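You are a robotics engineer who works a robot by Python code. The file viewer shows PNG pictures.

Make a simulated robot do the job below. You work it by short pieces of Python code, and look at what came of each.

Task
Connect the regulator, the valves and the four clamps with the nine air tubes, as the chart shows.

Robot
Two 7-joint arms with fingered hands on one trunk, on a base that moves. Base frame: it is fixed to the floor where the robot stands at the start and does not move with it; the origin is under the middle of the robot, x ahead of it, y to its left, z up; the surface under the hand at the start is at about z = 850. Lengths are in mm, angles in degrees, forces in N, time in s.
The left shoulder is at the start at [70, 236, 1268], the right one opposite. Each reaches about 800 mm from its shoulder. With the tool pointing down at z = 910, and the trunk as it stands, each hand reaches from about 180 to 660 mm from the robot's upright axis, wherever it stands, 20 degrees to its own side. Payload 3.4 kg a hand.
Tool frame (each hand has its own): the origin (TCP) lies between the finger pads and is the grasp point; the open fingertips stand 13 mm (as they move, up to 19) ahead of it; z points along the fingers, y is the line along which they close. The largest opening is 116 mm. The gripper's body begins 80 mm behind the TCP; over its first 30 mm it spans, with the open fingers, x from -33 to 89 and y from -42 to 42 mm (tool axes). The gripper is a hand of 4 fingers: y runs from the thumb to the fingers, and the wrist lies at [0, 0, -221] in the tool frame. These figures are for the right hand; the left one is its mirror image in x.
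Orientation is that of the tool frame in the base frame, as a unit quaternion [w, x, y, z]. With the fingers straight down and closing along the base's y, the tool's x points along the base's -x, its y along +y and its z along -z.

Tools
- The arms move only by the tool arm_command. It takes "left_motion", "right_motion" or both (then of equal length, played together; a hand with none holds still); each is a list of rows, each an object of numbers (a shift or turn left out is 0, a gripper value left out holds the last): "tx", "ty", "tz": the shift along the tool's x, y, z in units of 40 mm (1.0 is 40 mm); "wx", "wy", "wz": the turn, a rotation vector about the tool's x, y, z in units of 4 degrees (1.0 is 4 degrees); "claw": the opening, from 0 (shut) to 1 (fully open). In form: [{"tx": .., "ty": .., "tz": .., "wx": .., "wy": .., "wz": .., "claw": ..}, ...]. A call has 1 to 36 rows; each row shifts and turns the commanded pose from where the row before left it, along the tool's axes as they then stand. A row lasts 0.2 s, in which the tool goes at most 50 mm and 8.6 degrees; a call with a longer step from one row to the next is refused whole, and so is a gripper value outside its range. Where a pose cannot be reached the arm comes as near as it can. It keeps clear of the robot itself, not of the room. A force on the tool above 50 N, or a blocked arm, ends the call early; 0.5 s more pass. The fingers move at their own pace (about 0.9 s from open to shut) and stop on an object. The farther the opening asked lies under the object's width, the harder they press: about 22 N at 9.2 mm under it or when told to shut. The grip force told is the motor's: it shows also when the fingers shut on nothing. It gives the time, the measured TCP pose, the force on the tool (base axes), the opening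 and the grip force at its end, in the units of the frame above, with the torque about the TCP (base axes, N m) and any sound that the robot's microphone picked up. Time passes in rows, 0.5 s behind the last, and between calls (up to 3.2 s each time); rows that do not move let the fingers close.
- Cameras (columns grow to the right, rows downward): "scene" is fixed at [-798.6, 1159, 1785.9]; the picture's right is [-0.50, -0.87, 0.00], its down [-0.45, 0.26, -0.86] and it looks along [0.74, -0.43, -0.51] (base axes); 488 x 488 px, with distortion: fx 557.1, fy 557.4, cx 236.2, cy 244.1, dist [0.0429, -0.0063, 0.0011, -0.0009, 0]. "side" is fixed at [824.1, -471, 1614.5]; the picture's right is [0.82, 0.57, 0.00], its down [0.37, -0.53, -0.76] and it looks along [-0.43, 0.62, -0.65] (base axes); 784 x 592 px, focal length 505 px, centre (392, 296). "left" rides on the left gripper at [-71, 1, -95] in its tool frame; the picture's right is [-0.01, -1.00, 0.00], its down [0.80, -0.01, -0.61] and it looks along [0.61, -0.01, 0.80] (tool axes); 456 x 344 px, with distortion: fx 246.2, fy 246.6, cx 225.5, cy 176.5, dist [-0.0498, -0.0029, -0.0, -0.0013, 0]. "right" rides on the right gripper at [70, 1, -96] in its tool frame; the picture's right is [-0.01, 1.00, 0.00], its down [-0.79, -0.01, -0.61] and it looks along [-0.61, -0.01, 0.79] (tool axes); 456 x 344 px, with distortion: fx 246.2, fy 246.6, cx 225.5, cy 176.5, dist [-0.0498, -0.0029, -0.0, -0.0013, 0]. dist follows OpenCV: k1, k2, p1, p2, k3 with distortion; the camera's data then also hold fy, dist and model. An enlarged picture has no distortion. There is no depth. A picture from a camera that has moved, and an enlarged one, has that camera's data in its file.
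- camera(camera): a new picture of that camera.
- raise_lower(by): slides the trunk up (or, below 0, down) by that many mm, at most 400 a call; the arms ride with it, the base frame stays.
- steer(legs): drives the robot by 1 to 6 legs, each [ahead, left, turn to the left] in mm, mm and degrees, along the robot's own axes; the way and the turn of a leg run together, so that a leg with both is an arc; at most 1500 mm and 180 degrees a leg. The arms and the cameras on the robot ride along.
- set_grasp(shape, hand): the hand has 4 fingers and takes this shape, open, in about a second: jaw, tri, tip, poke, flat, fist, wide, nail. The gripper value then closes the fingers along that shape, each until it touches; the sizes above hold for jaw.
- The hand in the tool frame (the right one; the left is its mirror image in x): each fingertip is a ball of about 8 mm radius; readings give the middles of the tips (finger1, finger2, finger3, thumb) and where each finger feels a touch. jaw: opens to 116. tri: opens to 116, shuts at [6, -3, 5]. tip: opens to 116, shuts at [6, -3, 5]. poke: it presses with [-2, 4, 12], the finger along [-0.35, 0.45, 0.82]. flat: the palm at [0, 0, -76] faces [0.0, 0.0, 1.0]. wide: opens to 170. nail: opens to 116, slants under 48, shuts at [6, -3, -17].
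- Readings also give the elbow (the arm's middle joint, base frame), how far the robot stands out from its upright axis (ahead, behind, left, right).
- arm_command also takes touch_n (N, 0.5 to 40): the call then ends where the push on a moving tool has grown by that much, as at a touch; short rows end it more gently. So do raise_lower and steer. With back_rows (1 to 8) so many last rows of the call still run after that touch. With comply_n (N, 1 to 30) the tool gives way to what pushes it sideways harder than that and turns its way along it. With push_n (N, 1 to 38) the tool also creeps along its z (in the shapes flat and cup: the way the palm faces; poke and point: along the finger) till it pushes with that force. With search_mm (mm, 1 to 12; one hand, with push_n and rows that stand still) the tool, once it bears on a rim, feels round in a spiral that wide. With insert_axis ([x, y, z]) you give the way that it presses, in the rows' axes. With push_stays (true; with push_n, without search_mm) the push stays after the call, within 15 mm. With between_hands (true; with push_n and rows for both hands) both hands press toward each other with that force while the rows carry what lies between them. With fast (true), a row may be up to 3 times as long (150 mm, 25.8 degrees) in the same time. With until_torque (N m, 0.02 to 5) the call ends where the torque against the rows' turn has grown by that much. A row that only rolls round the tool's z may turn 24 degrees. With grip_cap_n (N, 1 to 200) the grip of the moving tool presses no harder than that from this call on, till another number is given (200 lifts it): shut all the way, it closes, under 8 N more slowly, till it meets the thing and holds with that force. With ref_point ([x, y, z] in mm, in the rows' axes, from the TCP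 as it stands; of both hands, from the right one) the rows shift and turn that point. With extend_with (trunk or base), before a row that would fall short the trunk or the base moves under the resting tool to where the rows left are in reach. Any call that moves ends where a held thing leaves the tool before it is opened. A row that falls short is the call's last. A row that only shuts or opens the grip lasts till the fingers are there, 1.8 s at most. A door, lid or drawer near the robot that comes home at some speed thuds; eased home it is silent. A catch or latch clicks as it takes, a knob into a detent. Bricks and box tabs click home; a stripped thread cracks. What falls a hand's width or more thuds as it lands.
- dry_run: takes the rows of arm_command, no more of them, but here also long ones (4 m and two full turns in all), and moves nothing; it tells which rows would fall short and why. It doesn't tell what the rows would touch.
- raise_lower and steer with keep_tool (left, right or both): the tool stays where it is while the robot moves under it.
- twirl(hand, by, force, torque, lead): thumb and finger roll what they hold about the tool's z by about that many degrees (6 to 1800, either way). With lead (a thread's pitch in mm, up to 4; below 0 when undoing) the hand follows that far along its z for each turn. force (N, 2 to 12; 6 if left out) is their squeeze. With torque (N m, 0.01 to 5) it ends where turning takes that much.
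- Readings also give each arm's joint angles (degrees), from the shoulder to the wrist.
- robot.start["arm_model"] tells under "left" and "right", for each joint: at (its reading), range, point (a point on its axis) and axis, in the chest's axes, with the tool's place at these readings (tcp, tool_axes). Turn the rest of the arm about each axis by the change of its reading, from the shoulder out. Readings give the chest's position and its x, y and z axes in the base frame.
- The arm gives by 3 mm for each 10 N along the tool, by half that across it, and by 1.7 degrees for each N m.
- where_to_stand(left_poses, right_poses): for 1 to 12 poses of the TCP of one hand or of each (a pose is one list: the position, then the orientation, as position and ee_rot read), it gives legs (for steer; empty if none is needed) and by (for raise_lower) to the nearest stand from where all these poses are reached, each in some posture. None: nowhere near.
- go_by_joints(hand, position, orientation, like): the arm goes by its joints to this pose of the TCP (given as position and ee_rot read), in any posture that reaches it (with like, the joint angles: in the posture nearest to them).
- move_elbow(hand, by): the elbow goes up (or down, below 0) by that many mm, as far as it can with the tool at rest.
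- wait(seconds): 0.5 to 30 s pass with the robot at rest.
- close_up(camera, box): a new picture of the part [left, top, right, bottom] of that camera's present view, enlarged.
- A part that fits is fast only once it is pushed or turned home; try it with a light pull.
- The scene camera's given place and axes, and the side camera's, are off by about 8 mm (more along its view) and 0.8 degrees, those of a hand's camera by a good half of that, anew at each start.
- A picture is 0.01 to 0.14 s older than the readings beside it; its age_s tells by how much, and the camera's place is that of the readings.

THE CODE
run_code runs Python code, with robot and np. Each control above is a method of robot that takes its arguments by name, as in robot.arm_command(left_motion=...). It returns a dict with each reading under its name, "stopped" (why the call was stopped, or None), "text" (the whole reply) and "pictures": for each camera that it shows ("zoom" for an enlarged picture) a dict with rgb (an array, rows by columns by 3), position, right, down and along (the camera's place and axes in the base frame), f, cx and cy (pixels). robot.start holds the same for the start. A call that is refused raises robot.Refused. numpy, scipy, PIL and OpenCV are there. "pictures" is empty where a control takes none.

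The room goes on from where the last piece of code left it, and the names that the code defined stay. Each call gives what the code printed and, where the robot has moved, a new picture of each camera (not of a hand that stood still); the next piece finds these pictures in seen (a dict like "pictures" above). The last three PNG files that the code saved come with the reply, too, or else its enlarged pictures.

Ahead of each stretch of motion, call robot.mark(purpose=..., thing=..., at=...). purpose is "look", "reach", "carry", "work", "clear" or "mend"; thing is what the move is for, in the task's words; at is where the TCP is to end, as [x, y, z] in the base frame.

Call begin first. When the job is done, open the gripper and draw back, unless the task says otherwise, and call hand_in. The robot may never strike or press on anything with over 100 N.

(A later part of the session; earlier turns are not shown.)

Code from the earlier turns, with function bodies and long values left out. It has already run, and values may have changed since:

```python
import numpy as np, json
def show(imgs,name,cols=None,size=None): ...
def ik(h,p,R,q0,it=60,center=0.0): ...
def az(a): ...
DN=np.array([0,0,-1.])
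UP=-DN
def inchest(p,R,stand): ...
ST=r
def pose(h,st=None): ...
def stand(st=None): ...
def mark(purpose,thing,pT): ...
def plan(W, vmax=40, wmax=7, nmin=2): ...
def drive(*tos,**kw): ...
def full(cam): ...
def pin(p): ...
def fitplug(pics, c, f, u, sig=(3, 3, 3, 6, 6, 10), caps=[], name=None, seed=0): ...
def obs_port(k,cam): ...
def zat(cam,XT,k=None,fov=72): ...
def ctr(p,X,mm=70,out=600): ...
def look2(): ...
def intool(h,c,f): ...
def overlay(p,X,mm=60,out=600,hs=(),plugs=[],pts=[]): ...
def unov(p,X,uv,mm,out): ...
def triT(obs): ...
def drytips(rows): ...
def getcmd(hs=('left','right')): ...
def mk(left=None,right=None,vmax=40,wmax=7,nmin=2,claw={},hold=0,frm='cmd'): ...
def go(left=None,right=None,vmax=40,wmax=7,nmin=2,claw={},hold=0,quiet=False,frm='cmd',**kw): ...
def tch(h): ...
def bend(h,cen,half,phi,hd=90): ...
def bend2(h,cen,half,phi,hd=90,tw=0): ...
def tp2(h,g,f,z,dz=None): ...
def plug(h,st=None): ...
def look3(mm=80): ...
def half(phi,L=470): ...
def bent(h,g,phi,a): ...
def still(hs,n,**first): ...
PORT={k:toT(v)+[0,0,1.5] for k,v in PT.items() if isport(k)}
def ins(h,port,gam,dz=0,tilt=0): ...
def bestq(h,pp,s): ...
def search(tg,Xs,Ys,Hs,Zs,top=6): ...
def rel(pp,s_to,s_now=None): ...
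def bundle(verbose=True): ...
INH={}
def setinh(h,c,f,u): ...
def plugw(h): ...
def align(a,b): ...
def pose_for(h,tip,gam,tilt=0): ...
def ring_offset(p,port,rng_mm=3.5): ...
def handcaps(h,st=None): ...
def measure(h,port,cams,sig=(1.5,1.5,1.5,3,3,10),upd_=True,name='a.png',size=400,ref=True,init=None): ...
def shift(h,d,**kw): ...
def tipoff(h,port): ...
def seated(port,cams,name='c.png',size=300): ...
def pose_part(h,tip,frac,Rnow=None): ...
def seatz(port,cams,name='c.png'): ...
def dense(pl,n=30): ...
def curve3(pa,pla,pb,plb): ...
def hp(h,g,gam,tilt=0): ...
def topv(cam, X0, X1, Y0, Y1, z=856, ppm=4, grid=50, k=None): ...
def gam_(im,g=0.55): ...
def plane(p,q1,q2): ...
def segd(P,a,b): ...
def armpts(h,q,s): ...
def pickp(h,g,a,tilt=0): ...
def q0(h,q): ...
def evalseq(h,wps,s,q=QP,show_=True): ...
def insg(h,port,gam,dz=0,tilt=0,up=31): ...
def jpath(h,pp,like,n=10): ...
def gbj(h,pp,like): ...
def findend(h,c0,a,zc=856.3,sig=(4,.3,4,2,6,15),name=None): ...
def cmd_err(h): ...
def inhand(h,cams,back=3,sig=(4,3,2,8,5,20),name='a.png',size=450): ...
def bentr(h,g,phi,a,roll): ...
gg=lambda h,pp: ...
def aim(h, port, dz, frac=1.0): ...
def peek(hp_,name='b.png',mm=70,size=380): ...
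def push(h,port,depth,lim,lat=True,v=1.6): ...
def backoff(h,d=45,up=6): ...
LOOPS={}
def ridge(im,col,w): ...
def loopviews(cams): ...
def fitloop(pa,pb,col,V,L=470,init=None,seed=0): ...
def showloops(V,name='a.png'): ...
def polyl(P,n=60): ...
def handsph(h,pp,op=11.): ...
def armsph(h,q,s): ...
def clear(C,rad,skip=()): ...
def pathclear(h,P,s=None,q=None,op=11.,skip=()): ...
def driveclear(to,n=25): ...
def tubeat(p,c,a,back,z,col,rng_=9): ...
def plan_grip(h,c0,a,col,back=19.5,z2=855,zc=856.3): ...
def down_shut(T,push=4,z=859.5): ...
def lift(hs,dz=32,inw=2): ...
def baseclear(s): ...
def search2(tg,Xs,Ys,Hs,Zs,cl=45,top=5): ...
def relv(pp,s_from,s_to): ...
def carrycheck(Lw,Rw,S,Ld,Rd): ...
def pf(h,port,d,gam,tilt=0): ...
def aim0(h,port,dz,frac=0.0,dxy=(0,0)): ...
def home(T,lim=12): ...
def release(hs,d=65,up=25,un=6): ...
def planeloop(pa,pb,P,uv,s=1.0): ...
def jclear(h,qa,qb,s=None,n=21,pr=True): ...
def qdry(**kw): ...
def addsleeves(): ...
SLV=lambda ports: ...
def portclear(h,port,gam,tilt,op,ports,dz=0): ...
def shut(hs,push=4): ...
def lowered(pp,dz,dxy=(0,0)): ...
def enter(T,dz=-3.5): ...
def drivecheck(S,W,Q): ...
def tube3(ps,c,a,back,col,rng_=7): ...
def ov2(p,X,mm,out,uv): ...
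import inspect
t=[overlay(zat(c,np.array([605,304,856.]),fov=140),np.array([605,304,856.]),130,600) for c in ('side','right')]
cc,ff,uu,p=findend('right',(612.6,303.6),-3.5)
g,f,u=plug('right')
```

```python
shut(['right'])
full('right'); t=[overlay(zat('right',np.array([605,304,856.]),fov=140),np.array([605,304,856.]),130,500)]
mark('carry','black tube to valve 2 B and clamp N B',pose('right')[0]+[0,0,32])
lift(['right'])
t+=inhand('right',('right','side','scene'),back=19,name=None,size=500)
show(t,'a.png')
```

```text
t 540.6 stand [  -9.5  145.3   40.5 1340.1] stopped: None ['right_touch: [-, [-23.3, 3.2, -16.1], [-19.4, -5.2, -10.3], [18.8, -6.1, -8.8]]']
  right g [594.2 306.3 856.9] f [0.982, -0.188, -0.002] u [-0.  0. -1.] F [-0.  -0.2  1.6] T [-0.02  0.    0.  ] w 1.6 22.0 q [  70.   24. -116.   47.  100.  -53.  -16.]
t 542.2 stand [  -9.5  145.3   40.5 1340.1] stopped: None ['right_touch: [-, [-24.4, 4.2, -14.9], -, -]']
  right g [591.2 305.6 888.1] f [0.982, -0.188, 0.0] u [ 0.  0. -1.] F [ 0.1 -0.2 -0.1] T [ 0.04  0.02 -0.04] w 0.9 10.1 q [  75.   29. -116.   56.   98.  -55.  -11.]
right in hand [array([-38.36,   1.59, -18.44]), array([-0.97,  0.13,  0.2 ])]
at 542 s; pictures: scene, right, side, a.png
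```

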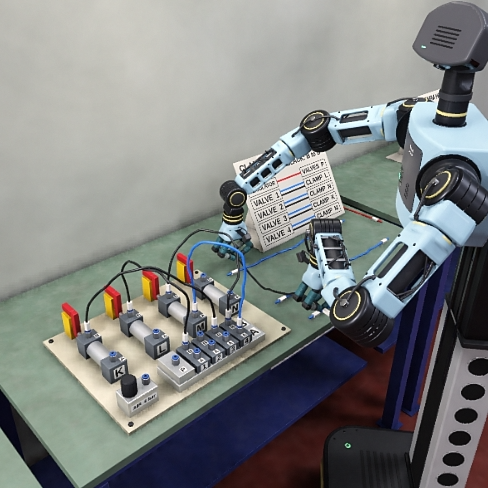

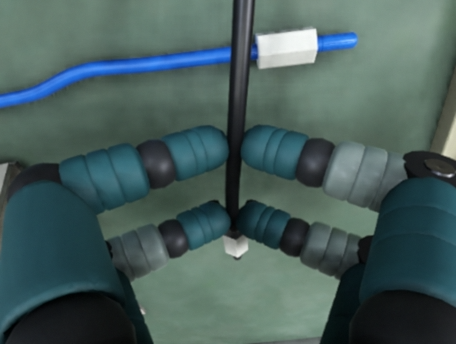

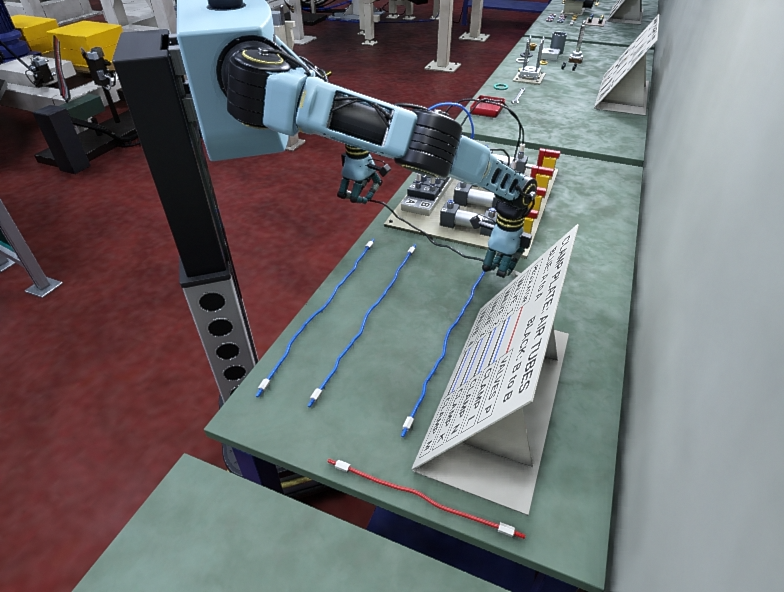

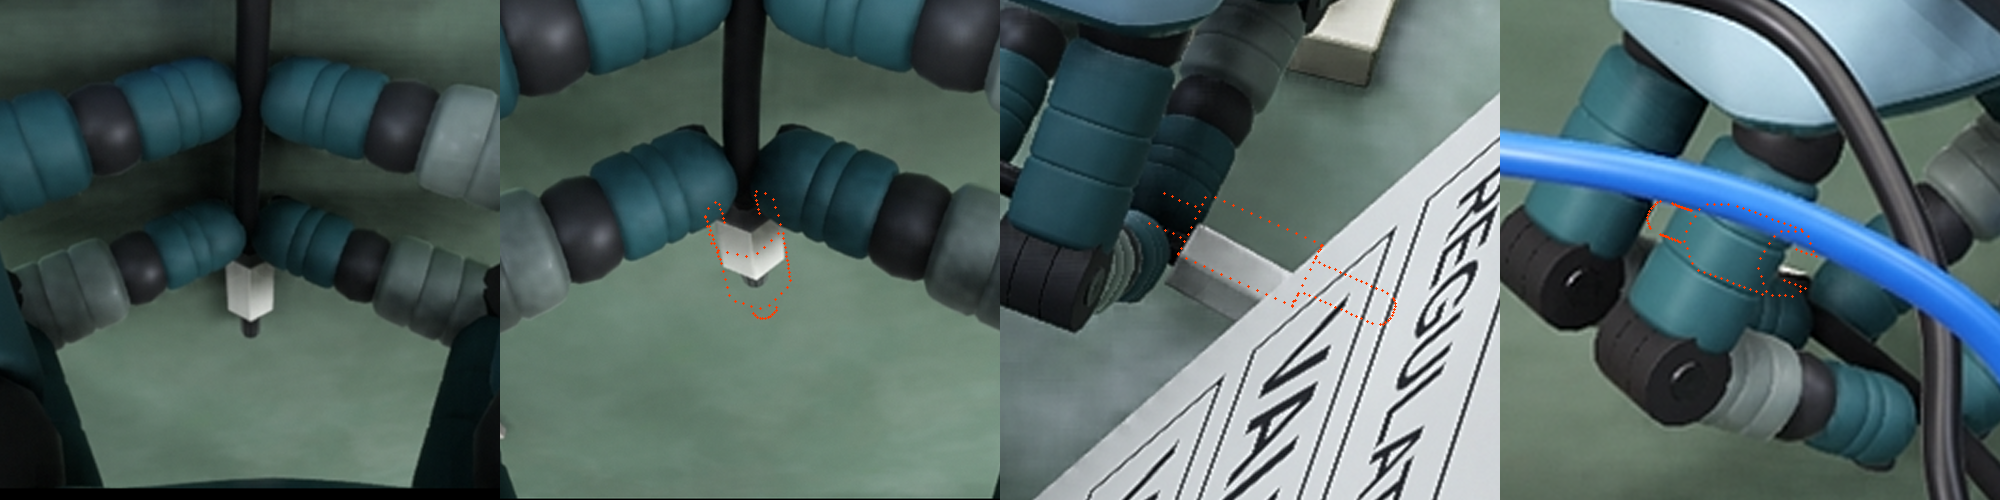

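```python
g,f,u=plug('right'); c0=g+f*19+[0,0,-5]; f0=f*np.cos(.3)+DN*np.sin(.3)
pics=[zat(c,c0,fov=90) for c in ('right','side')]
caps=handcaps('left')+handcaps('right')
cc,ff,uu,ti=fitplug(pics[:1],c0,f0,u,sig=(1.5,1.5,1,6,6,20),caps=caps)
print(intool('right',cc,ff))
show([overlay(p,cc,90,500,plugs=[(cc,ff,uu)]) for p in pics],'a.png')
print({k:v for k,v in ST.items() if 'right' in k and ('touch' in k or 'tips' in k or 'finger' in k)})
```

```text
(array([-39.89,   1.7 , -12.54]), array([-0.93,  0.06,  0.35]))
{'right_fingertips': [[19.4, 9.9, -16.9], [-19.5, 8.5, -17.0], [-19.2, -9.7, -17.4], [18.8, -9.2, -16.6]], 'right_touch': [None, [-24.4, 4.2, -14.9], None, None]}
at 542 s; pictures: a.png
```

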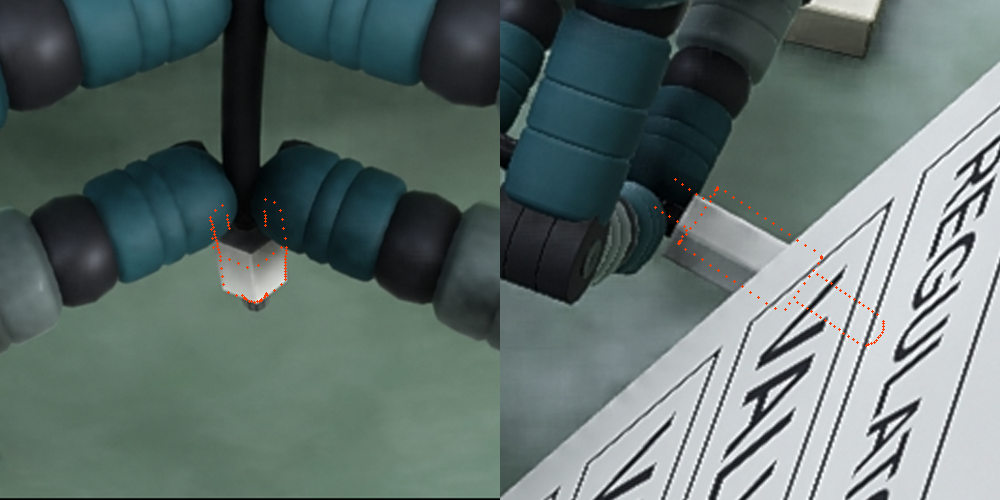

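```python
setinh('right',cc,ff,uu)
occ=['A4','B4','B1','B3','MA','MB','LB','KB']
for gam in (165,172,180,188,195):
    print('B2',gam,[portclear('left','B2',gam,t,op,occ) for t,op in ((0,0),(0,11),(10,0))])
for gam in (240,255,270,285,300):
    print('NB',gam,[portclear('right','NB',gam,t,op,occ) for t,op in ((0,0),(0,11),(10,0))])
for k,c in LOOPS.items(): print(k,len(c),c[::max(1,len(c)//12)].round().astype(int).tolist())
```

```text
B2 165 [((-7, 'B1LB'), -2, 'B1'), ((-8, 'B1LB'), -4, 'B1'), ((-4, 'B1LB'), 1, 'B1')]
B2 172 [((-7, 'B1LB'), 1, 'B1'), ((-9, 'B1LB'), -1, 'B1'), ((-8, 'B1LB'), 3, 'B1')]
B2 180 [((-3, 'B1LB'), 6, 'B1'), ((-6, 'B1LB'), 3, 'B1'), ((-7, 'B1LB'), 7, 'B1')]
B2 188 [((2, 'B3KB'), 2, 'B3'), ((-2, 'B3KB'), 0, 'B3'), ((-3, 'B3KB'), 4, 'B3')]
B2 195 [((-3, 'B3KB'), -2, 'B3'), ((-5, 'B3KB'), -4, 'B3'), ((-7, 'B3KB'), 1, 'B3')]
NB 240 [((53, 'B4MB'), 104, 'MB'), ((53, 'B4MB'), 99, 'MB'), ((38, 'B4MB'), 104, 'MB')]
NB 255 [((63, 'B4MB'), 106, 'MB'), ((60, 'B4MB'), 104, 'MB'), ((52, 'B4MB'), 106, 'MB')]
NB 270 [((66, 'B4MB'), 108, 'MB'), ((63, 'B4MB'), 109, 'MB'), ((61, 'B4MB'), 108, 'MB')]
NB 285 [((72, 'B4MB'), 106, 'MB'), ((70, 'B4MB'), 104, 'MB'), ((66, 'B4MB'), 106, 'MB')]
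NB 300 [((74, 'B4MB'), 104, 'MB'), ((72, 'B4MB'), 99, 'MB'), ((70, 'B4MB'), 104, 'MB')]
A4MA 60 [[271, 562, 948], [269, 558, 991], [268, 551, 1045], [272, 549, 1090], [283, 555, 1119], [302, 566, 1135], [326, 581, 1141], [351, 596, 1137], [375, 606, 1125], [391, 612, 1098], [395, 612, 1048], [391, 609, 987]]
B4MB 60 [[313, 562, 948], [318, 544, 981], [329, 518, 1008], [352, 497, 1031], [381, 479, 1051], [414, 469, 1068], [449, 477, 1082], [480, 500, 1082], [500, 532, 1070], [507, 563, 1048], [506, 590, 1018], [502, 606, 982]]
B1LB 60 [[312, 697, 948], [304, 696, 987], [296, 695, 1026], [297, 695, 1066], [320, 699, 1098], [357, 704, 1113], [396, 711, 1115], [435, 717, 1107], [471, 723, 1091], [498, 727, 1062], [505, 728, 1023], [502, 728, 982]]
B3KB 60 [[313, 607, 948], [316, 612, 989], [325, 622, 1028], [346, 650, 1049], [364, 673, 1077], [383, 697, 1107], [406, 727, 1116], [431, 759, 1102], [453, 786, 1080], [471, 810, 1053], [488, 831, 1021], [499, 845, 985]]
at 542 s; pictures: none, as the robot has not moved
```

```python
out=search2([('left',insg('left','B2',180)),('right',insg('right','NB',270))],(-140,-100,-60),(350,425,500,575),(0,15,30,45),(1340,),top=10)
```

```text
23 (-60, 350, 30, 1340) base 157 [([-18, 0, -10, 94, 119, -24, -34], [-166, 555, 1071]), ([17, 19, -12, 55, 122, -63, -21], [250, 158, 1100])]
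22 (-100, 575, 30, 1340) base 197 [([-3, 1, -59, 80, 68, 31, 24], [-147, 795, 1066]), ([19, 36, -2, 32, 128, -93, -28], [245, 314, 1141])]
22 (-60, 575, 15, 1340) base 176 [([-27, -1, -36, 95, 39, 28, 37], [-151, 771, 1087]), ([31, 25, -16, 31, 124, -90, -27], [242, 297, 1138])]
22 (-60, 350, 45, 1340) base 151 [([-6, -1, -24, 83, 116, -24, -31], [-166, 551, 1066]), ([-4, 26, 6, 71, 128, -61, -21], [252, 150, 1095])]
21 (-100, 350, 30, 1340) base 197 [([-10, -2, -11, 88, 118, -22, -34], [-169, 562, 1067]), ([30, 17, -11, 36, 121, -70, -26], [250, 192, 1126])]
17 (-100, 350, 45, 1340) base 191 [([1, -6, -24, 73, 116, -24, -34], [-166, 557, 1071]), ([5, 28, 6, 59, 128, -66, -21], [244, 174, 1103])]
16 (-60, 425, 45, 1340) base 151 [([-14, -7, -27, 85, 115, -21, -40], [-172, 576, 1073]), ([-12, 30, 14, 72, 132, -69, -22], [240, 189, 1105])]
15 (-60, 425, 30, 1340) base 157 [([-24, -8, -14, 96, 118, -22, -44], [-168, 579, 1083]), ([10, 26, -6, 60, 126, -69, -21], [238, 189, 1101])]
12 (-100, 425, 30, 1340) base 197 [([-17, -11, -15, 89, 118, -21, -44], [-173, 586, 1077]), ([22, 24, -8, 43, 124, -75, -24], [238, 219, 1119])]
11 (-140, 350, 45, 1340) base 231 [([8, -12, -22, 62, 118, -25, -39], [-164, 561, 1082]), ([18, 29, 4, 41, 126, -73, -25], [243, 207, 1123])]
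at 542 s; pictures: none, as the robot has not moved
```

```python
for gam in (180,183,186):
    for t in (-6,0,6):
        C,rd=handsph('left',insg('left','B2',gam,0,t),0); print(gam,t,clear(C,rd),clear(C,rd,skip=('B1LB',)),portclear('left','B2',gam,t,0,occ)[1:])
S=(-60,350,30)
HL=hp('left',(297,650,1200),183); HR=hp('right',(515,425,1185),272)
print(gg('left',rel(HL,S)),gg('right',rel(HR,S)), gam_ if False else '')
Lw=[bentr('left',(185,392,1020),25,168,0),bentr('left',(225,415,1115),58,178,0),rel(HL,S)]
Rw=[bentr('right',(578,312,965),22,-12,0),bentr('right',(548,305,1075),55,-22,0),rel(HR,S)]
for r1,r2 in ((15,40),(-15,-40)):
    a=bentr('right',(578,312,965),22,-12,r1); b=bentr('right',(548,305,1075),55,-22,r2); print(r1,a[1][:,2].round(2),b[1][:,2].round(2),rel(HR,S)[1][:,2].round(2))
```

```text
180 -6 (1, 'B1LB', [302.0, 696.0, 995.0], 12) (7, 'B3KB', [314.0, 609.0, 955.0], 21) (5, 'B1')
180 0 (-3, 'B1LB', [302.0, 696.0, 995.0], 12) (7, 'B3KB', [314.0, 609.0, 955.0], 21) (6, 'B1')
180 6 (-5, 'B1LB', [302.0, 696.0, 995.0], 13) (5, 'B3KB', [317.0, 613.0, 997.0], 3) (7, 'B1')
183 -6 (3, 'B1LB', [302.0, 696.0, 995.0], 12) (5, 'B3KB', [314.0, 609.0, 955.0], 21) (4, 'B3')
183 0 (-1, 'B1LB', [302.0, 696.0, 995.0], 12) (5, 'B3KB', [314.0, 609.0, 955.0], 21) (5, 'B3')
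183 6 (-3, 'B1LB', [302.0, 696.0, 995.0], 12) (3, 'B3KB', [317.0, 613.0, 997.0], 3) (6, 'B3')
186 -6 (3, 'B3KB', [314.0, 609.0, 955.0], 21) (3, 'B3KB', [314.0, 609.0, 955.0], 21) (2, 'B3')
186 0 (2, 'B1LB', [302.0, 696.0, 995.0], 12) (3, 'B3KB', [314.0, 609.0, 955.0], 21) (3, 'B3')
186 6 (-2, 'B1LB', [302.0, 696.0, 995.0], 12) (2, 'B3KB', [317.0, 613.0, 997.0], 3) (4, 'B3')
[ 286.95  505.27 1200.  ] [ 542.27  323.71 1185.  ] 
15 [-0.41 -0.18 -0.9 ] [-0.82 -0.36 -0.44] [-0.22  0.98  0.  ]
-15 [-0.3   0.33 -0.9 ] [-0.34  0.83 -0.44] [-0.22  0.98  0.  ]
at 542 s; pictures: none, as the robot has not moved
```

```python
def chartclear(C,rd):
    X=np.linspace(0,1,20); G=np.array([[556+152*t,y,850+264*t] for t in X for y in np.linspace(-230,186.5,30)])
    D=np.linalg.norm(C[:,None]-G[None],axis=2)-rd[:,None]; return round(D.min())
def chartpath(h,P,s=None):
    s=s or stand(); q=np.array(ST[h+'_joint angles']); a=b=1e9
    for pp in P:
        q,e,_=ik(h,*inchest(*pp,s),q,it=15,center=.5); a=min(a,chartclear(*handsph(h,pp,0))); b=min(b,chartclear(*armsph(h,q,s)))
    print(h,'chart hand',a,'arm',b)
Rw=[bentr('right',(575,312,965),20,-12,-12),bentr('right',(548,312,1075),52,-22,-40),rel(HR,S)]
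Ld=[hp('left',(300,651,1060),184),pf('left','B2',(0,0,9),184)]
Rd=[hp('right',(512,432,1040),272),pf('right','NB',(0,0,9),272)]
d=carrycheck(Lw,Rw,S,Ld,Rd)
rows,P=mk(left=Lw,right=Rw); chartpath('right',P['right'])
```

```text
25 rows; left hand would fall short: row 7, 8, 9, 10, 11 (row 7: joint 4 at its end (1 is at the shoulder); short by 9.0 mm and 3.0 degrees; another posture of the arm reaches the last pose; with extend_with the robot looks for a place from which the rows are in reach)
left fingertips at the last pose, as now bent (base frame): [[180.0, 572.0, 1021.0], [177.0, 571.0, 983.0], [184.0, 558.0, 982.0], [189.0, 557.0, 1020.0]]
right fingertips at the last pose, as now bent (base frame): [[422.0, 508.0, 1020.0], [425.0, 495.0, 985.0], [408.0, 487.0, 986.0], [405.0, 500.0, 1021.0]]
spans [442, 429, 408, 389, 371, 355, 339, 325, 316, 314]
left hand (68, 'A4MA', [294.0, 561.0, 1130.0], 30, 18) arm (156, 'A4MA', [274.0, 550.0, 1097.0], 12, 0) q [ -9.  23. -22. 141.   1. -33. 107.]
  drive (18, 'A4MA', [298.0, 563.0, 1133.0], 50, np.float64(0.38)) base 101
left hand (-10, 'B1LB', [296.0, 695.0, 1026.0], 13, 11) arm (132, 'A4MA', [268.0, 555.0, 1013.0], 13, 11) q [-16.  14. -23. 105.  -0.   0.  93.]
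right hand (154, 'B4MB', [469.0, 489.0, 1084.0], 32, 6) arm (161, 'B4MB', [463.0, 484.0, 1084.0], 13, 0) q [ 15.  53. -14.  96. 139. -49.   9.]
  drive (90, 'B4MB', [469.0, 489.0, 1084.0], 50, np.float64(1.0)) base 101
right hand (30, 'B4MB', [435.0, 471.0, 1077.0], 23, 10) arm (136, 'B4MB', [442.0, 474.0, 1080.0], 13, 12) q [ 18.  26. -16.  76.  95. -57.  15.]
right chart hand 57 arm 72
at 542 s; pictures: scene, side
```

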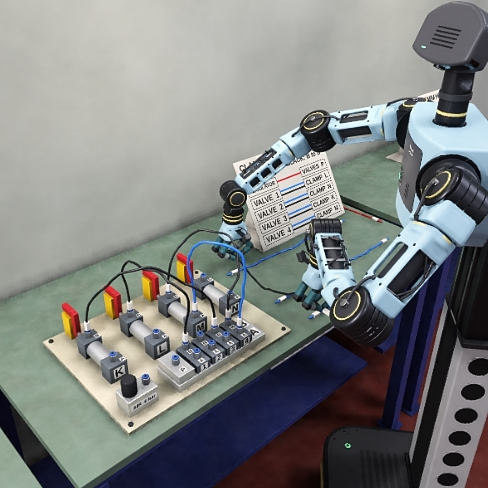

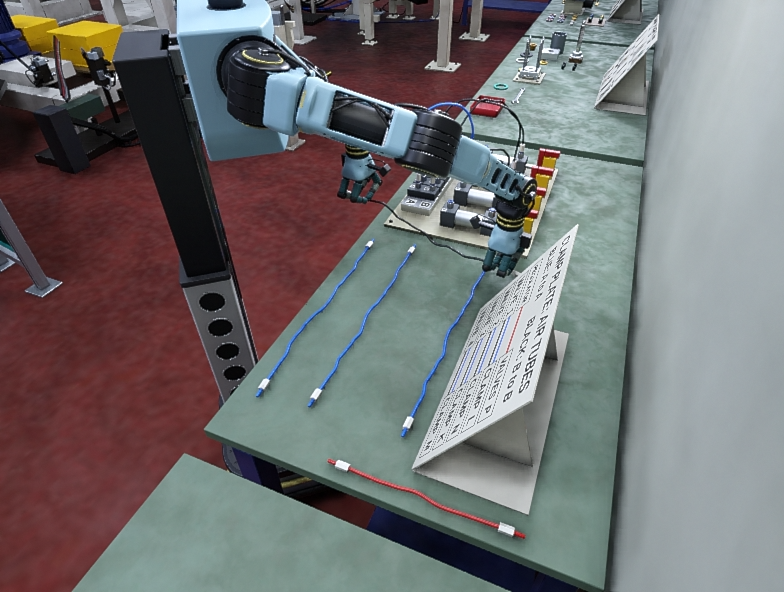

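```python
Ld=[hp('left',(290,649,1060),184),pf('left','B2',(0,0,9),184)]
for S in ((-100,350,30),(-110,380,25),(-120,350,35),(-100,330,25)):
    for nm,l1,l2 in (('a',(205,400,1000),(255,440,1095)),('b',(215,410,985),(275,460,1070))):
        Lw=[bentr('left',l1,25,168,0),bentr('left',l2,58,178,0),rel(HL,S)]
        Rw=[bentr('right',(580,312,965),20,-12,-12),bentr('right',(562,312,1075),52,-22,-40),rel(HR,S)]
        print(S,nm,gg('left',Lw[-1]).round(),gg('right',Rw[-1]).round(),qdry(left=Lw+[rel(p,S) for p in Ld],right=Rw+[rel(p,S) for p in Rd]))
```

```text
(-100, 350, 30) a [ 326.  513. 1200.] [ 582.  331. 1185.] ok
(-100, 350, 30) b [ 326.  513. 1200.] [ 582.  331. 1185.] ok
(-110, 380, 25) a [ 311.  514. 1200.] [ 581.  356. 1185.] ok
(-110, 380, 25) b [ 311.  514. 1200.] [ 581.  356. 1185.] ok
(-120, 350, 35) a [ 377.  484. 1200.] [ 615.  281. 1185.] ok
(-120, 350, 35) b [ 377.  484. 1200.] [ 615.  281. 1185.] ok
(-100, 330, 25) a [ 288.  560. 1200.] [ 558.  401. 1185.] ok
(-100, 330, 25) b [ 288.  560. 1200.] [ 558.  401. 1185.] ok
at 542 s; pictures: scene, side
```

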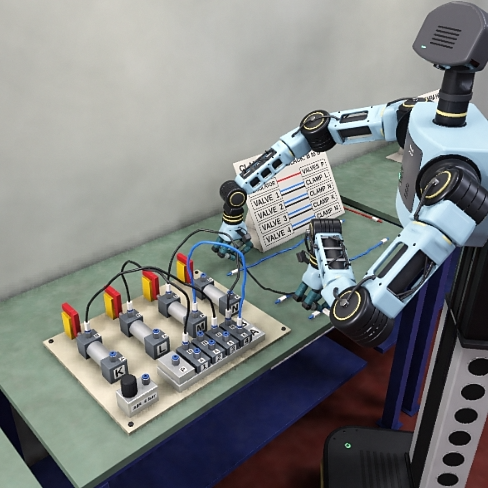

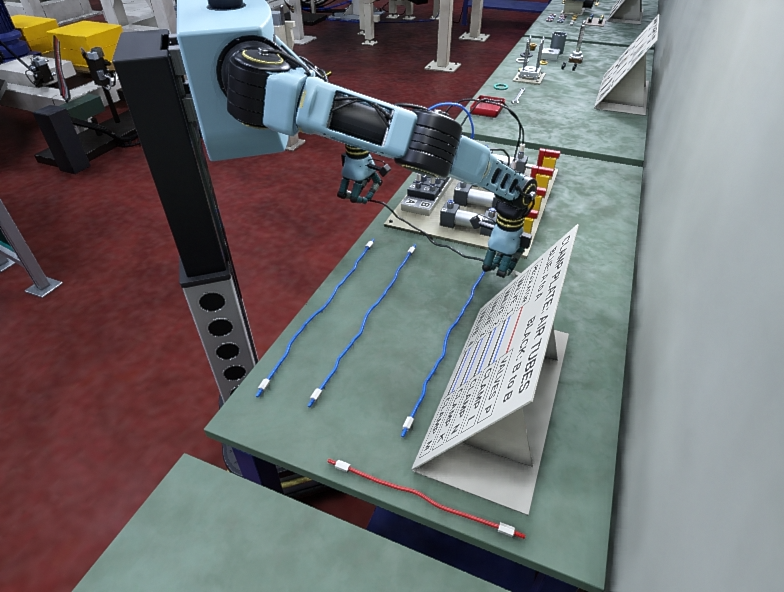

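```python
S=(-100,350,30)
HL=hp('left',(280,648,1200),184); HR=hp('right',(508,432,1185),272)
Lw=[bentr('left',(200,398,1005),25,168,0),bentr('left',(250,438,1105),58,178,0),rel(HL,S)]
Rw=[bentr('right',(580,312,965),20,-12,-12),bentr('right',(562,318,1075),52,-22,-40),rel(HR,S)]
Ld=[hp('left',(272,648,1070),184),pf('left','B2',(-28,-2,19),184),pf('left','B2',(0,0,9),184)]
Rd=[hp('right',(504,442,1070),272),pf('right','NB',(1,-18,24),272),pf('right','NB',(0,0,9),272)]
d=carrycheck(Lw,Rw,S,Ld,Rd)
rows,P=mk(left=Lw,right=Rw); chartpath('right',P['right'])
print(INH)
```

```text
26 rows; left hand would fall short: row 12 (row 12: joint 4 at its end (1 is at the shoulder); short by 11.0 mm and 3.0 degrees; another posture of the arm reaches the last pose; with extend_with the robot looks for a place from which the rows are in reach)
left fingertips at the last pose, as now bent (base frame): [[217.0, 588.0, 1021.0], [214.0, 587.0, 983.0], [221.0, 574.0, 982.0], [226.0, 573.0, 1020.0]]
right fingertips at the last pose, as now bent (base frame): [[459.0, 523.0, 1021.0], [462.0, 510.0, 985.0], [445.0, 502.0, 986.0], [441.0, 515.0, 1022.0]]
spans [442, 425, 398, 379, 362, 348, 334, 322, 316, 315]
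left hand (52, 'A4MA', [283.0, 555.0, 1119.0], 32, 15) arm (156, 'A4MA', [274.0, 550.0, 1097.0], 12, 0) q [  0.  28. -29. 137. -10. -35. 123.]
  drive (15, 'A4MA', [302.0, 566.0, 1135.0], 50, np.float64(0.38)) base 101
left hand (-10, 'B1LB', [296.0, 695.0, 1026.0], 13, 12) arm (132, 'A4MA', [268.0, 555.0, 1013.0], 13, 12) q [ -8.  10. -25.  98.  -9.  -1. 102.]
right hand (157, 'B4MB', [463.0, 484.0, 1084.0], 43, 0) arm (161, 'B4MB', [463.0, 484.0, 1084.0], 13, 0) q [ 24.  48. -17.  86. 135. -54.  10.]
  drive (82, 'B4MB', [469.0, 489.0, 1084.0], 50, np.float64(1.0)) base 101
right hand (20, 'B4MB', [435.0, 471.0, 1077.0], 23, 9) arm (136, 'B4MB', [442.0, 474.0, 1080.0], 13, 12) q [ 27.  24. -16.  63.  98. -60.  10.]
right chart hand 57 arm 65
{'left': (array([ 39.92,  -0.8 , -15.27]), array([ 0.99, -0.06,  0.09]), array([-0.11, -0.5 ,  0.86])), 'right': (array([-39.89,   1.7 , -12.54]), array([-0.93,  0.06,  0.35]), array([ 0.34, -0.11,  0.93]))}
at 542 s; pictures: scene, side
```

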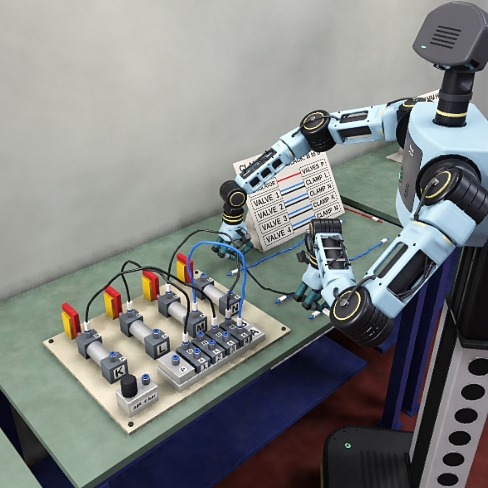

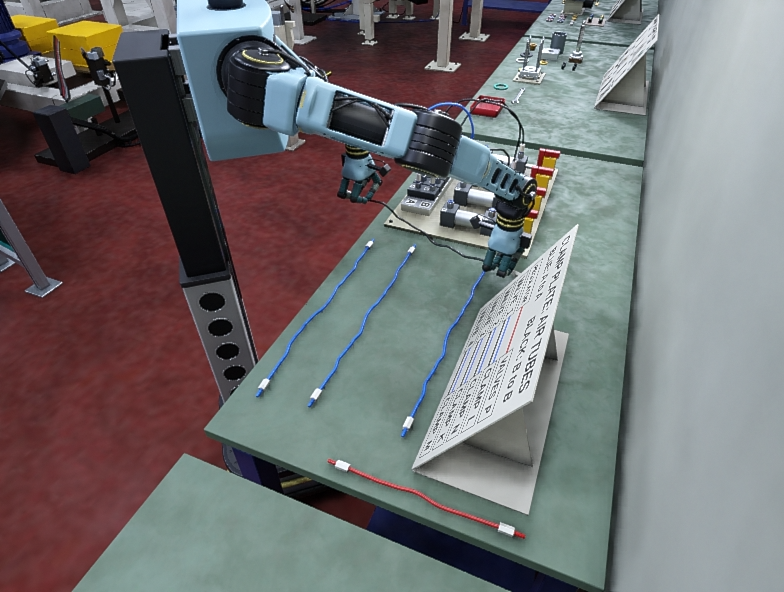

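```python
INH['right']=(np.array([-39.9,1.5,-14.8]),np.array([-0.995,0.05,0.08]),np.array([0.08,0,0.997]))
Sv=SLV(occ)
for gam in (182,185,188,191):
    o=[]
    for t in (-8,-4,0):
        r_=[]
        for dz in (9,-12):
            pp=pf('left','B2',(0,0,dz),gam,t); C,rd=handsph('left',pp,0); D=np.linalg.norm(C[:,None]-Sv[None],axis=2)-rd[:,None]-6.5
            r_.append((clear(C,rd)[:2],clear(C,rd)[3],round(D.min())))
        o.append((t,r_))
    print(gam,*o,sep='\n   ')
C,rd=handsph('left',(np.zeros(3),np.eye(3)),0); print(np.c_[C,rd].round().astype(int).tolist())
```

```text
182
   (-8, [((2, 'B1LB'), 12, 25), ((5, 'B1LB'), 12, 10)])
   (-4, [((-5, 'B1LB'), 13, 24), ((0, 'B1LB'), 13, 8)])
   (0, [((-11, 'B1LB'), 13, 24), ((-6, 'B1LB'), 13, 7)])
185
   (-8, [((4, 'B1LB'), 12, 23), ((7, 'B1LB'), 12, 8)])
   (-4, [((-2, 'B1LB'), 13, 23), ((2, 'B1LB'), 13, 6)])
   (0, [((-9, 'B1LB'), 13, 23), ((-4, 'B1LB'), 13, 5)])
188
   (-8, [((6, 'B1LB'), 12, 22), ((6, 'B3KB'), 21, 6)])
   (-4, [((0, 'B1LB'), 13, 22), ((4, 'B3KB'), 21, 5)])
   (0, [((-6, 'B1LB'), 13, 23), ((-2, 'B1LB'), 13, 4)])
191
   (-8, [((5, 'B3KB'), 21, 21), ((4, 'B3KB'), 21, 4)])
   (-4, [((2, 'B1LB'), 13, 22), ((2, 'B3KB'), 21, 3)])
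   (0, [((-4, 'B1LB'), 13, 22), ((-3, 'B3KB'), 3, 3)])
[[-19, -8, -17, 8], [-19, -17, -22, 8], [-19, -27, -27, 9], [-19, -36, -33, 10], [-19, -45, -38, 10], [-19, -55, -43, 10], [-19, -46, -54, 11], [-19, -37, -65, 11], [-19, -28, -76, 11], [-19, 8, -17, 8], [-19, 17, -22, 8], [-19, 27, -27, 9], [-19, 36, -33, 10], [-19, 45, -38, 10], [-19, 55, -43, 10], [-19, 46, -54, 11], [-19, 37, -65, 11], [-19, 28, -76, 11], [19, -8, -17, 8], [19, -17, -22, 8], [19, -27, -27, 9], [19, -36, -33, 10], [19, -45, -38, 10], [19, -55, -43, 10], [19, -46, -54, 11], [19, -37, -65, 11], [19, -28, -76, 11], [19, 8, -17, 8], [19, 17, -22, 8], [19, 27, -27, 9], [19, 36, -33, 10], [19, 45, -38, 10], [19, 55, -43, 10], [19, 46, -54, 11], [19, 37, -65, 11], [19, 28, -76, 11], [-10, -18, -100, 25], [-10, 18, -100, 25], [10, -18, -100, 25], [10, 18, -100, 25], [0, 0, -125, 33], [0, 0, -150, 33], [0, 0, -175, 33], [0, 0, -221, 46], [-45, 0, -115, 10], [-60, 0, -115, 10], [-74, 0, -110, 17], [43, 0, -118, 11], [43, 0, -103, 11]]
at 542 s; pictures: none, as the robot has not moved
```

```python
HL=hp('left',(295,648,1200),185); HR=hp('right',(508,436,1185),272)
Lw=[bentr('left',(205,400,1000),25,168,0),bentr('left',(262,445,1095),58,178,0),rel(HL,S)]
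Rw=[bentr('right',(580,312,965),20,-12,-12),bentr('right',(566,318,1075),52,-22,-40),rel(HR,S)]
Ld=[hp('left',(280,648,1070),186),pf('left','B2',(-24,-2,18),186,-4),pf('left','B2',(0,0,9),186,-4)]
Rd=[hp('right',(504,442,1070),272),pf('right','NB',(1,-18,24),272),pf('right','NB',(0,0,9),272)]
d=carrycheck(Lw,Rw,S,Ld,Rd)
rows,P=mk(left=Lw,right=Rw); chartpath('right',P['right'])
```

```text
25 rows; every row is in reach
left fingertips at the last pose, as now bent (base frame): [[212.0, 585.0, 1021.0], [211.0, 585.0, 983.0], [218.0, 572.0, 982.0], [221.0, 570.0, 1020.0]]
right fingertips at the last pose, as now bent (base frame): [[465.0, 511.0, 1023.0], [463.0, 507.0, 985.0], [447.0, 499.0, 986.0], [447.0, 503.0, 1024.0]]
spans [442, 423, 394, 373, 357, 343, 328, 315, 306, 302]
left hand (38, 'A4MA', [281.0, 553.0, 1114.0], 32, 14) arm (156, 'A4MA', [274.0, 550.0, 1097.0], 12, 0) q [  3.  25. -30. 134. -11. -36. 122.]
  drive (10, 'A4MA', [311.0, 572.0, 1139.0], 50, np.float64(0.45)) base 101
left hand (-2, 'B1LB', [296.0, 695.0, 1026.0], 13, 12) arm (132, 'A4MA', [269.0, 557.0, 1002.0], 13, 12) q [-11.   6. -22.  96. -13.   6. 101.]
right hand (157, 'B4MB', [463.0, 484.0, 1084.0], 43, 0) arm (161, 'B4MB', [463.0, 484.0, 1084.0], 13, 0) q [ 24.  48. -18.  86. 135. -54.  10.]
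  drive (80, 'B4MB', [469.0, 489.0, 1084.0], 50, np.float64(1.0)) base 101
right hand (32, 'B4MB', [442.0, 474.0, 1080.0], 22, 8) arm (161, 'B4MB', [428.0, 470.0, 1075.0], 12, 11) q [ 26.  17.  -6.  50. 109. -69. -10.]
right chart hand 57 arm 63
at 542 s; pictures: scene, side
```

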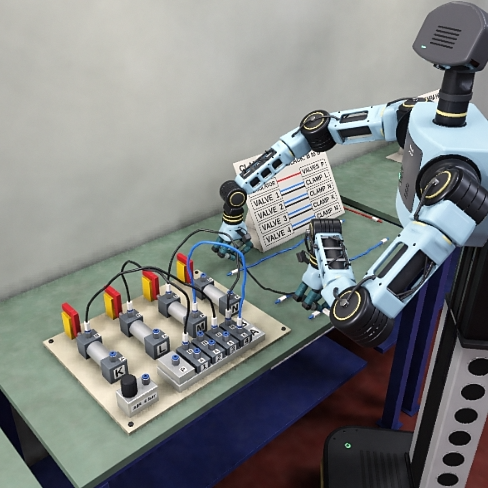

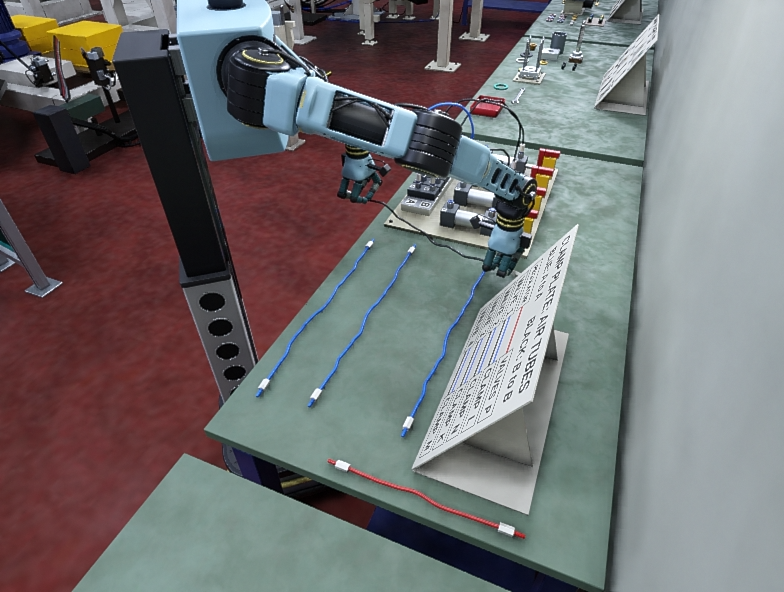

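```python
HL=hp('left',(295,648,1208),185); Lw[-1]=rel(HL,S)
print(qdry(left=Lw+[rel(p,S) for p in Ld],right=Rw+[rel(p,S) for p in Rd]))
mark('carry','black tube to valve 2 B and clamp N B',Ld[-1][0])
r=go(left=Lw,right=Rw,vmax=30,wmax=6)
```

```text
ok
t 547.0 stand [  -9.5  145.3   40.5 1340. ] stopped: None ['right_touch: [-, [-22.9, 2.7, -14.2], -, -]']
  left g [ 326.4  509.2 1207.2] f [-0.004, 0.003, -1.0] u [ 0.96  0.27 -0.  ] F [ 0.9 -0.3  0.2] T [-0.01  0.    0.02] w 0.0 22.3 q [ 18.  41. -44. 136. -21. -44. 148.]
  right g [ 572.9  340.2 1184.7] f [-0.006, 0.0, -1.0] u [-0.22  0.98  0.  ] F [ 0.2  0.6 -0.9] T [0.01 0.02 0.03] w 0.7 9.6 q [ 37.  63. -44.  87. 163. -46.  -6.]
at 547 s; pictures: scene, right, left, side
```

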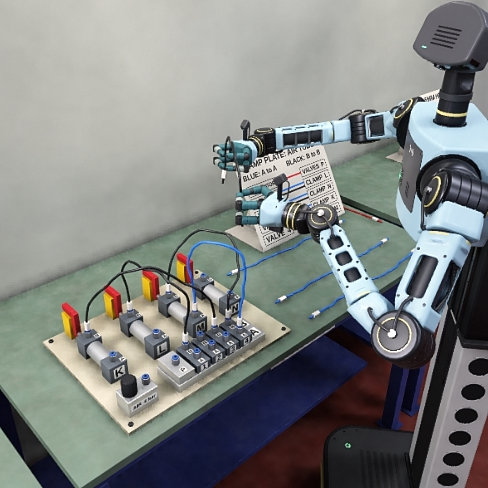

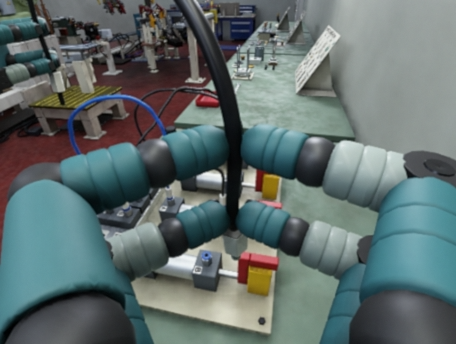

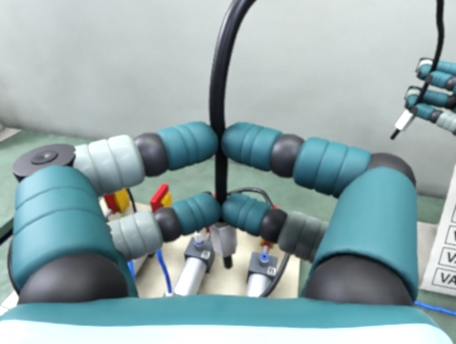

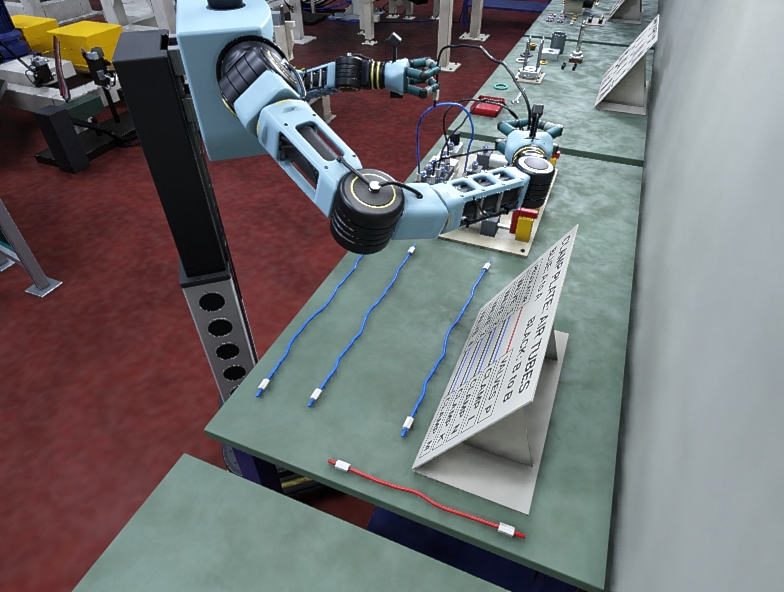

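```python
full('scene');full('side')
t=inhand('right',('right','left','scene'),back=20,name=None,size=400,sig=(2,3,2,10,6,25))
t+=inhand('left',('left','side','right'),back=21,name=None,size=400,sig=(2,3,2,8,6,25))
show(t,'a.png')
```

```text
right in hand [array([-36.77,  -0.14,  -9.51]), array([-0.96, -0.  ,  0.29])]
left in hand [array([ 39.76,   0.68, -15.59]), array([ 0.99, -0.11, -0.06])]
at 554 s; pictures: none, as the robot has not moved
```

View /a.png

```text
The path /a.png does not exist. Please provide a valid path.
```

```python
print(len(t),[x.shape for x in t])
show(t,'b.png')
```

```text
6 [(400, 400, 3), (400, 400, 3), (400, 400, 3), (400, 400, 3), (400, 400, 3), (400, 400, 3)]
at 554 s; pictures: none, as the robot has not moved
```

```python
show(t,'c.png',cols=3)
import os; print(os.getcwd(), [f for f in os.listdir('.') if len(f)<8])
```

```text
/workdir/runs/start0 ['.link', '.new', 'a.png', '.mark', 'c.png', '.shown', 'pics', 'b.png']
at 554 s; pictures: c.png
```

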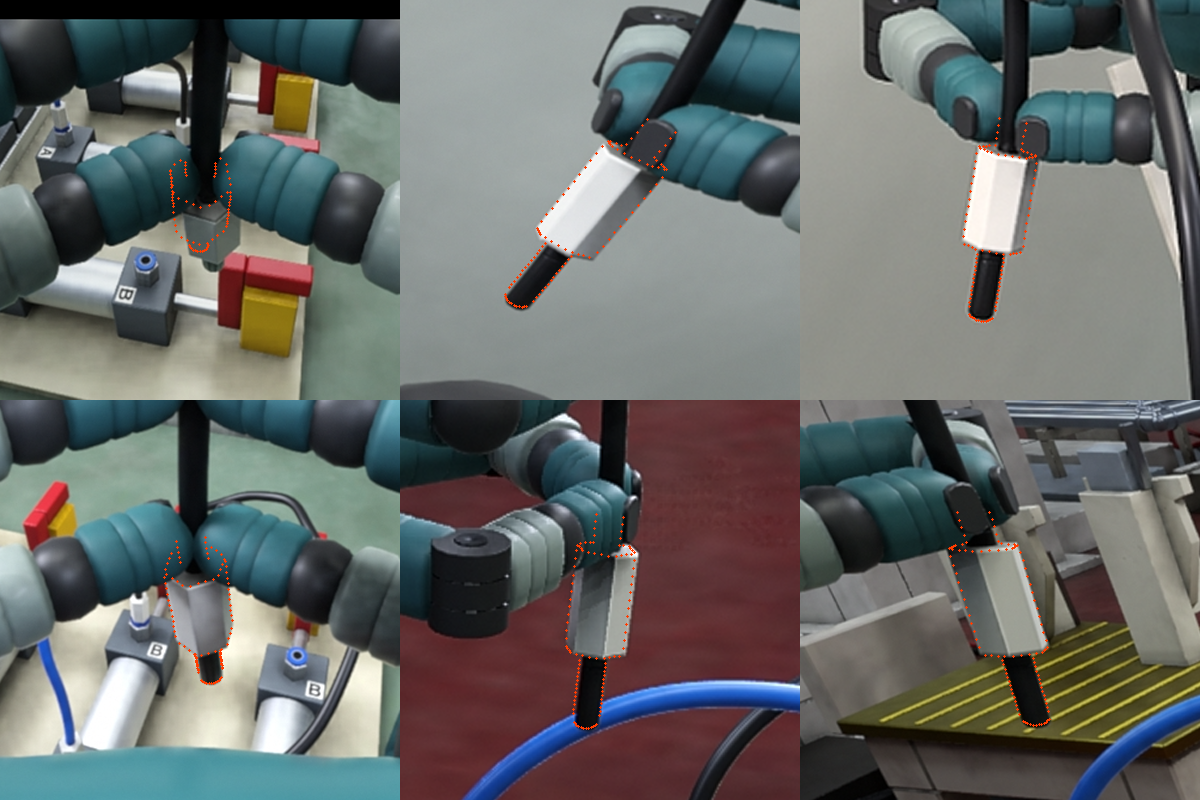

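```python
c_,f_,u_=plugw('right'); Rr=pose('right')[1]
c0=pose('right')[0]+Rr@[-39.9,1.2,-12.5]
p=zat('right',c0,fov=90)
cc,ff,uu,ti=fitplug([p],c0,f_,u_,sig=(.7,2,1,1.5,2,25),caps=handcaps('right')); print(intool('right',cc,ff))
setinh('right',cc,ff,uu)
show([overlay(p,cc,70,500,plugs=[(cc,ff,uu)])],'a.png')
Ld=[hp('left',(280,648,1070),186),pf('left','B2',(-24,-2,18),186,0),pf('left','B2',(0,0,9),186,0)]
Rd=[hp('right',(504,436,1070),272,8),pf('right','NB',(1,-20,26),272),pf('right','NB',(0,0,9),272)]
print(Ld[-1][1][:,2],Rd[-1][1][:,2])
print(qdry(left=[rel(p,S) for p in Ld],right=[rel(p,S) for p in Rd]))
driveclear(S)
for h,D,H in (('left',Ld,HL),('right',Rd,HR)): pathclear(h,plan({h:[H]+D},25,5)[h],(*S,1340),None,op=0)
```

```text
(array([-40.27,   2.  , -13.47]), array([-0.95,  0.04,  0.3 ]))
[0.99 0.1  0.06] [-0.04  0.95 -0.3 ]
ok
drive left (57, 'A4MA', [316.0, 575.0, 1140.0], 28, np.float64(0.25))
drive right (105, 'B4MB', [463.0, 484.0, 1084.0], 0, np.float64(1.0))
left hand (2, 'B1LB', [296.0, 695.0, 1026.0], 13, 12) arm (132, 'A4MA', [269.0, 558.0, 991.0], 13, 12) q [-12.   1. -18.  92. -27.  15. 107.]
right hand (21, 'B4MB', [435.0, 471.0, 1077.0], 23, 9) arm (140, 'B4MB', [442.0, 474.0, 1080.0], 13, 12) q [ 27.  27. -22.  61. 108. -57.   4.]
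at 558 s; pictures: scene, right, left, side, a.png
```

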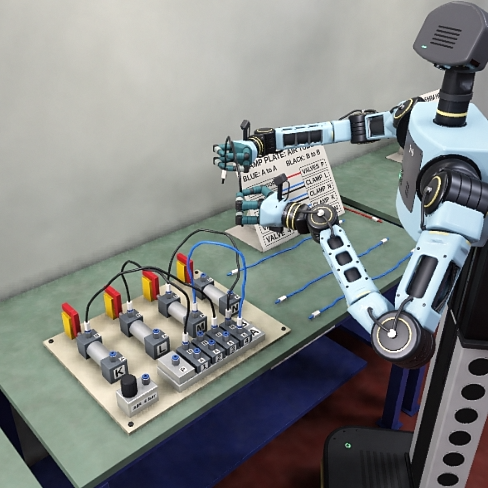

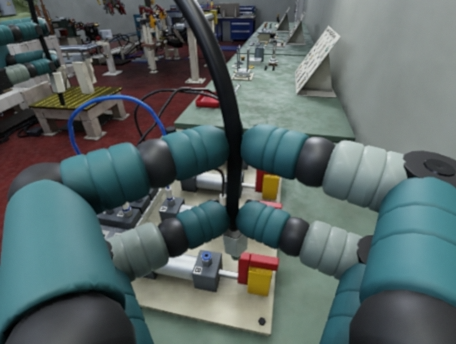

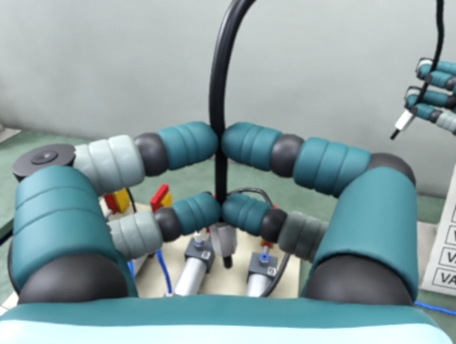

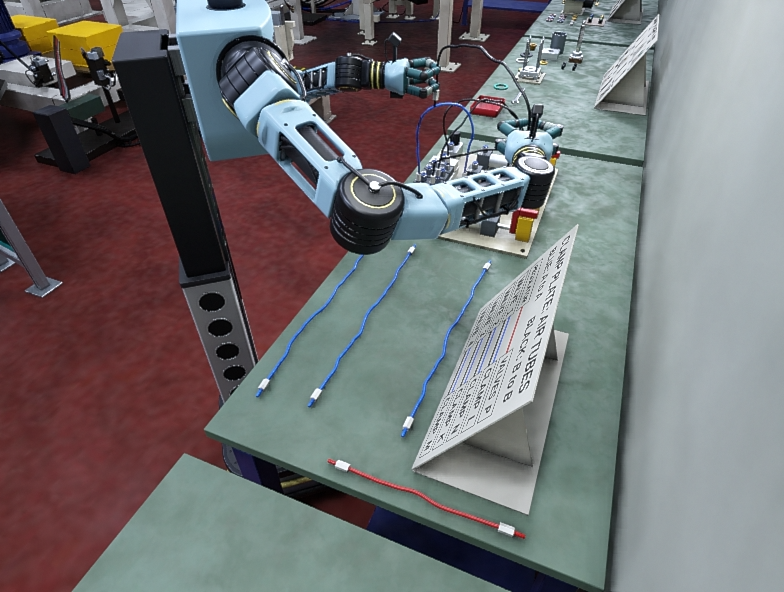

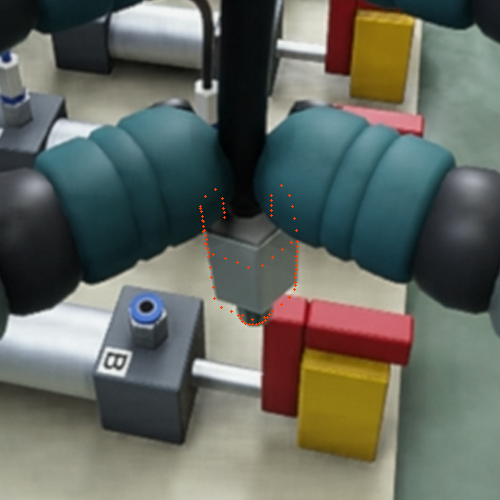

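```python
mark('carry','black tube to valve 2 B and clamp N B',Ld[-1][0])
drive(S)
print(qdry(left=Ld,right=Rd))
for h,D in (('left',Ld),('right',Rd)): pathclear(h,plan({h:[pose(h)]+D},25,5)[h],op=0)
```

```text
t 565.1 stand [ -97.8  348.7   29.6 1340.3] stopped: None ['right_touch: [-, [-23.6, 2.7, -15.3], -, -]']
  left g [ 295.3  644.4 1207.8] f [-0.001, 0.002, -1.0] u [ 1.    0.09 -0.  ] F [-0.1  0.  -0.1] T [ 0.04 -0.01  0.03] w 0.0 21.9 q [ 17.  41. -44. 136. -22. -43. 148.]
  right g [ 508.6  433.3 1183.8] f [-0.003, 0.003, -1.0] u [-0.03  1.    0.  ] F [-0.1 -0.1 -0.1] T [-0.01 -0.05 -0.02] w 0.6 10.1 q [ 37.  63. -44.  88. 163. -46.  -6.]
ok
left hand (2, 'B1LB', [296.0, 695.0, 1026.0], 13, 12) arm (132, 'A4MA', [269.0, 558.0, 991.0], 13, 12) q [-13.   1. -18.  92. -27.  15. 108.]
right hand (22, 'B4MB', [435.0, 471.0, 1077.0], 23, 8) arm (140, 'B4MB', [442.0, 474.0, 1080.0], 13, 11) q [ 28.  27. -24.  61. 109. -56.   4.]
at 565 s; pictures: scene, right, left, side
```

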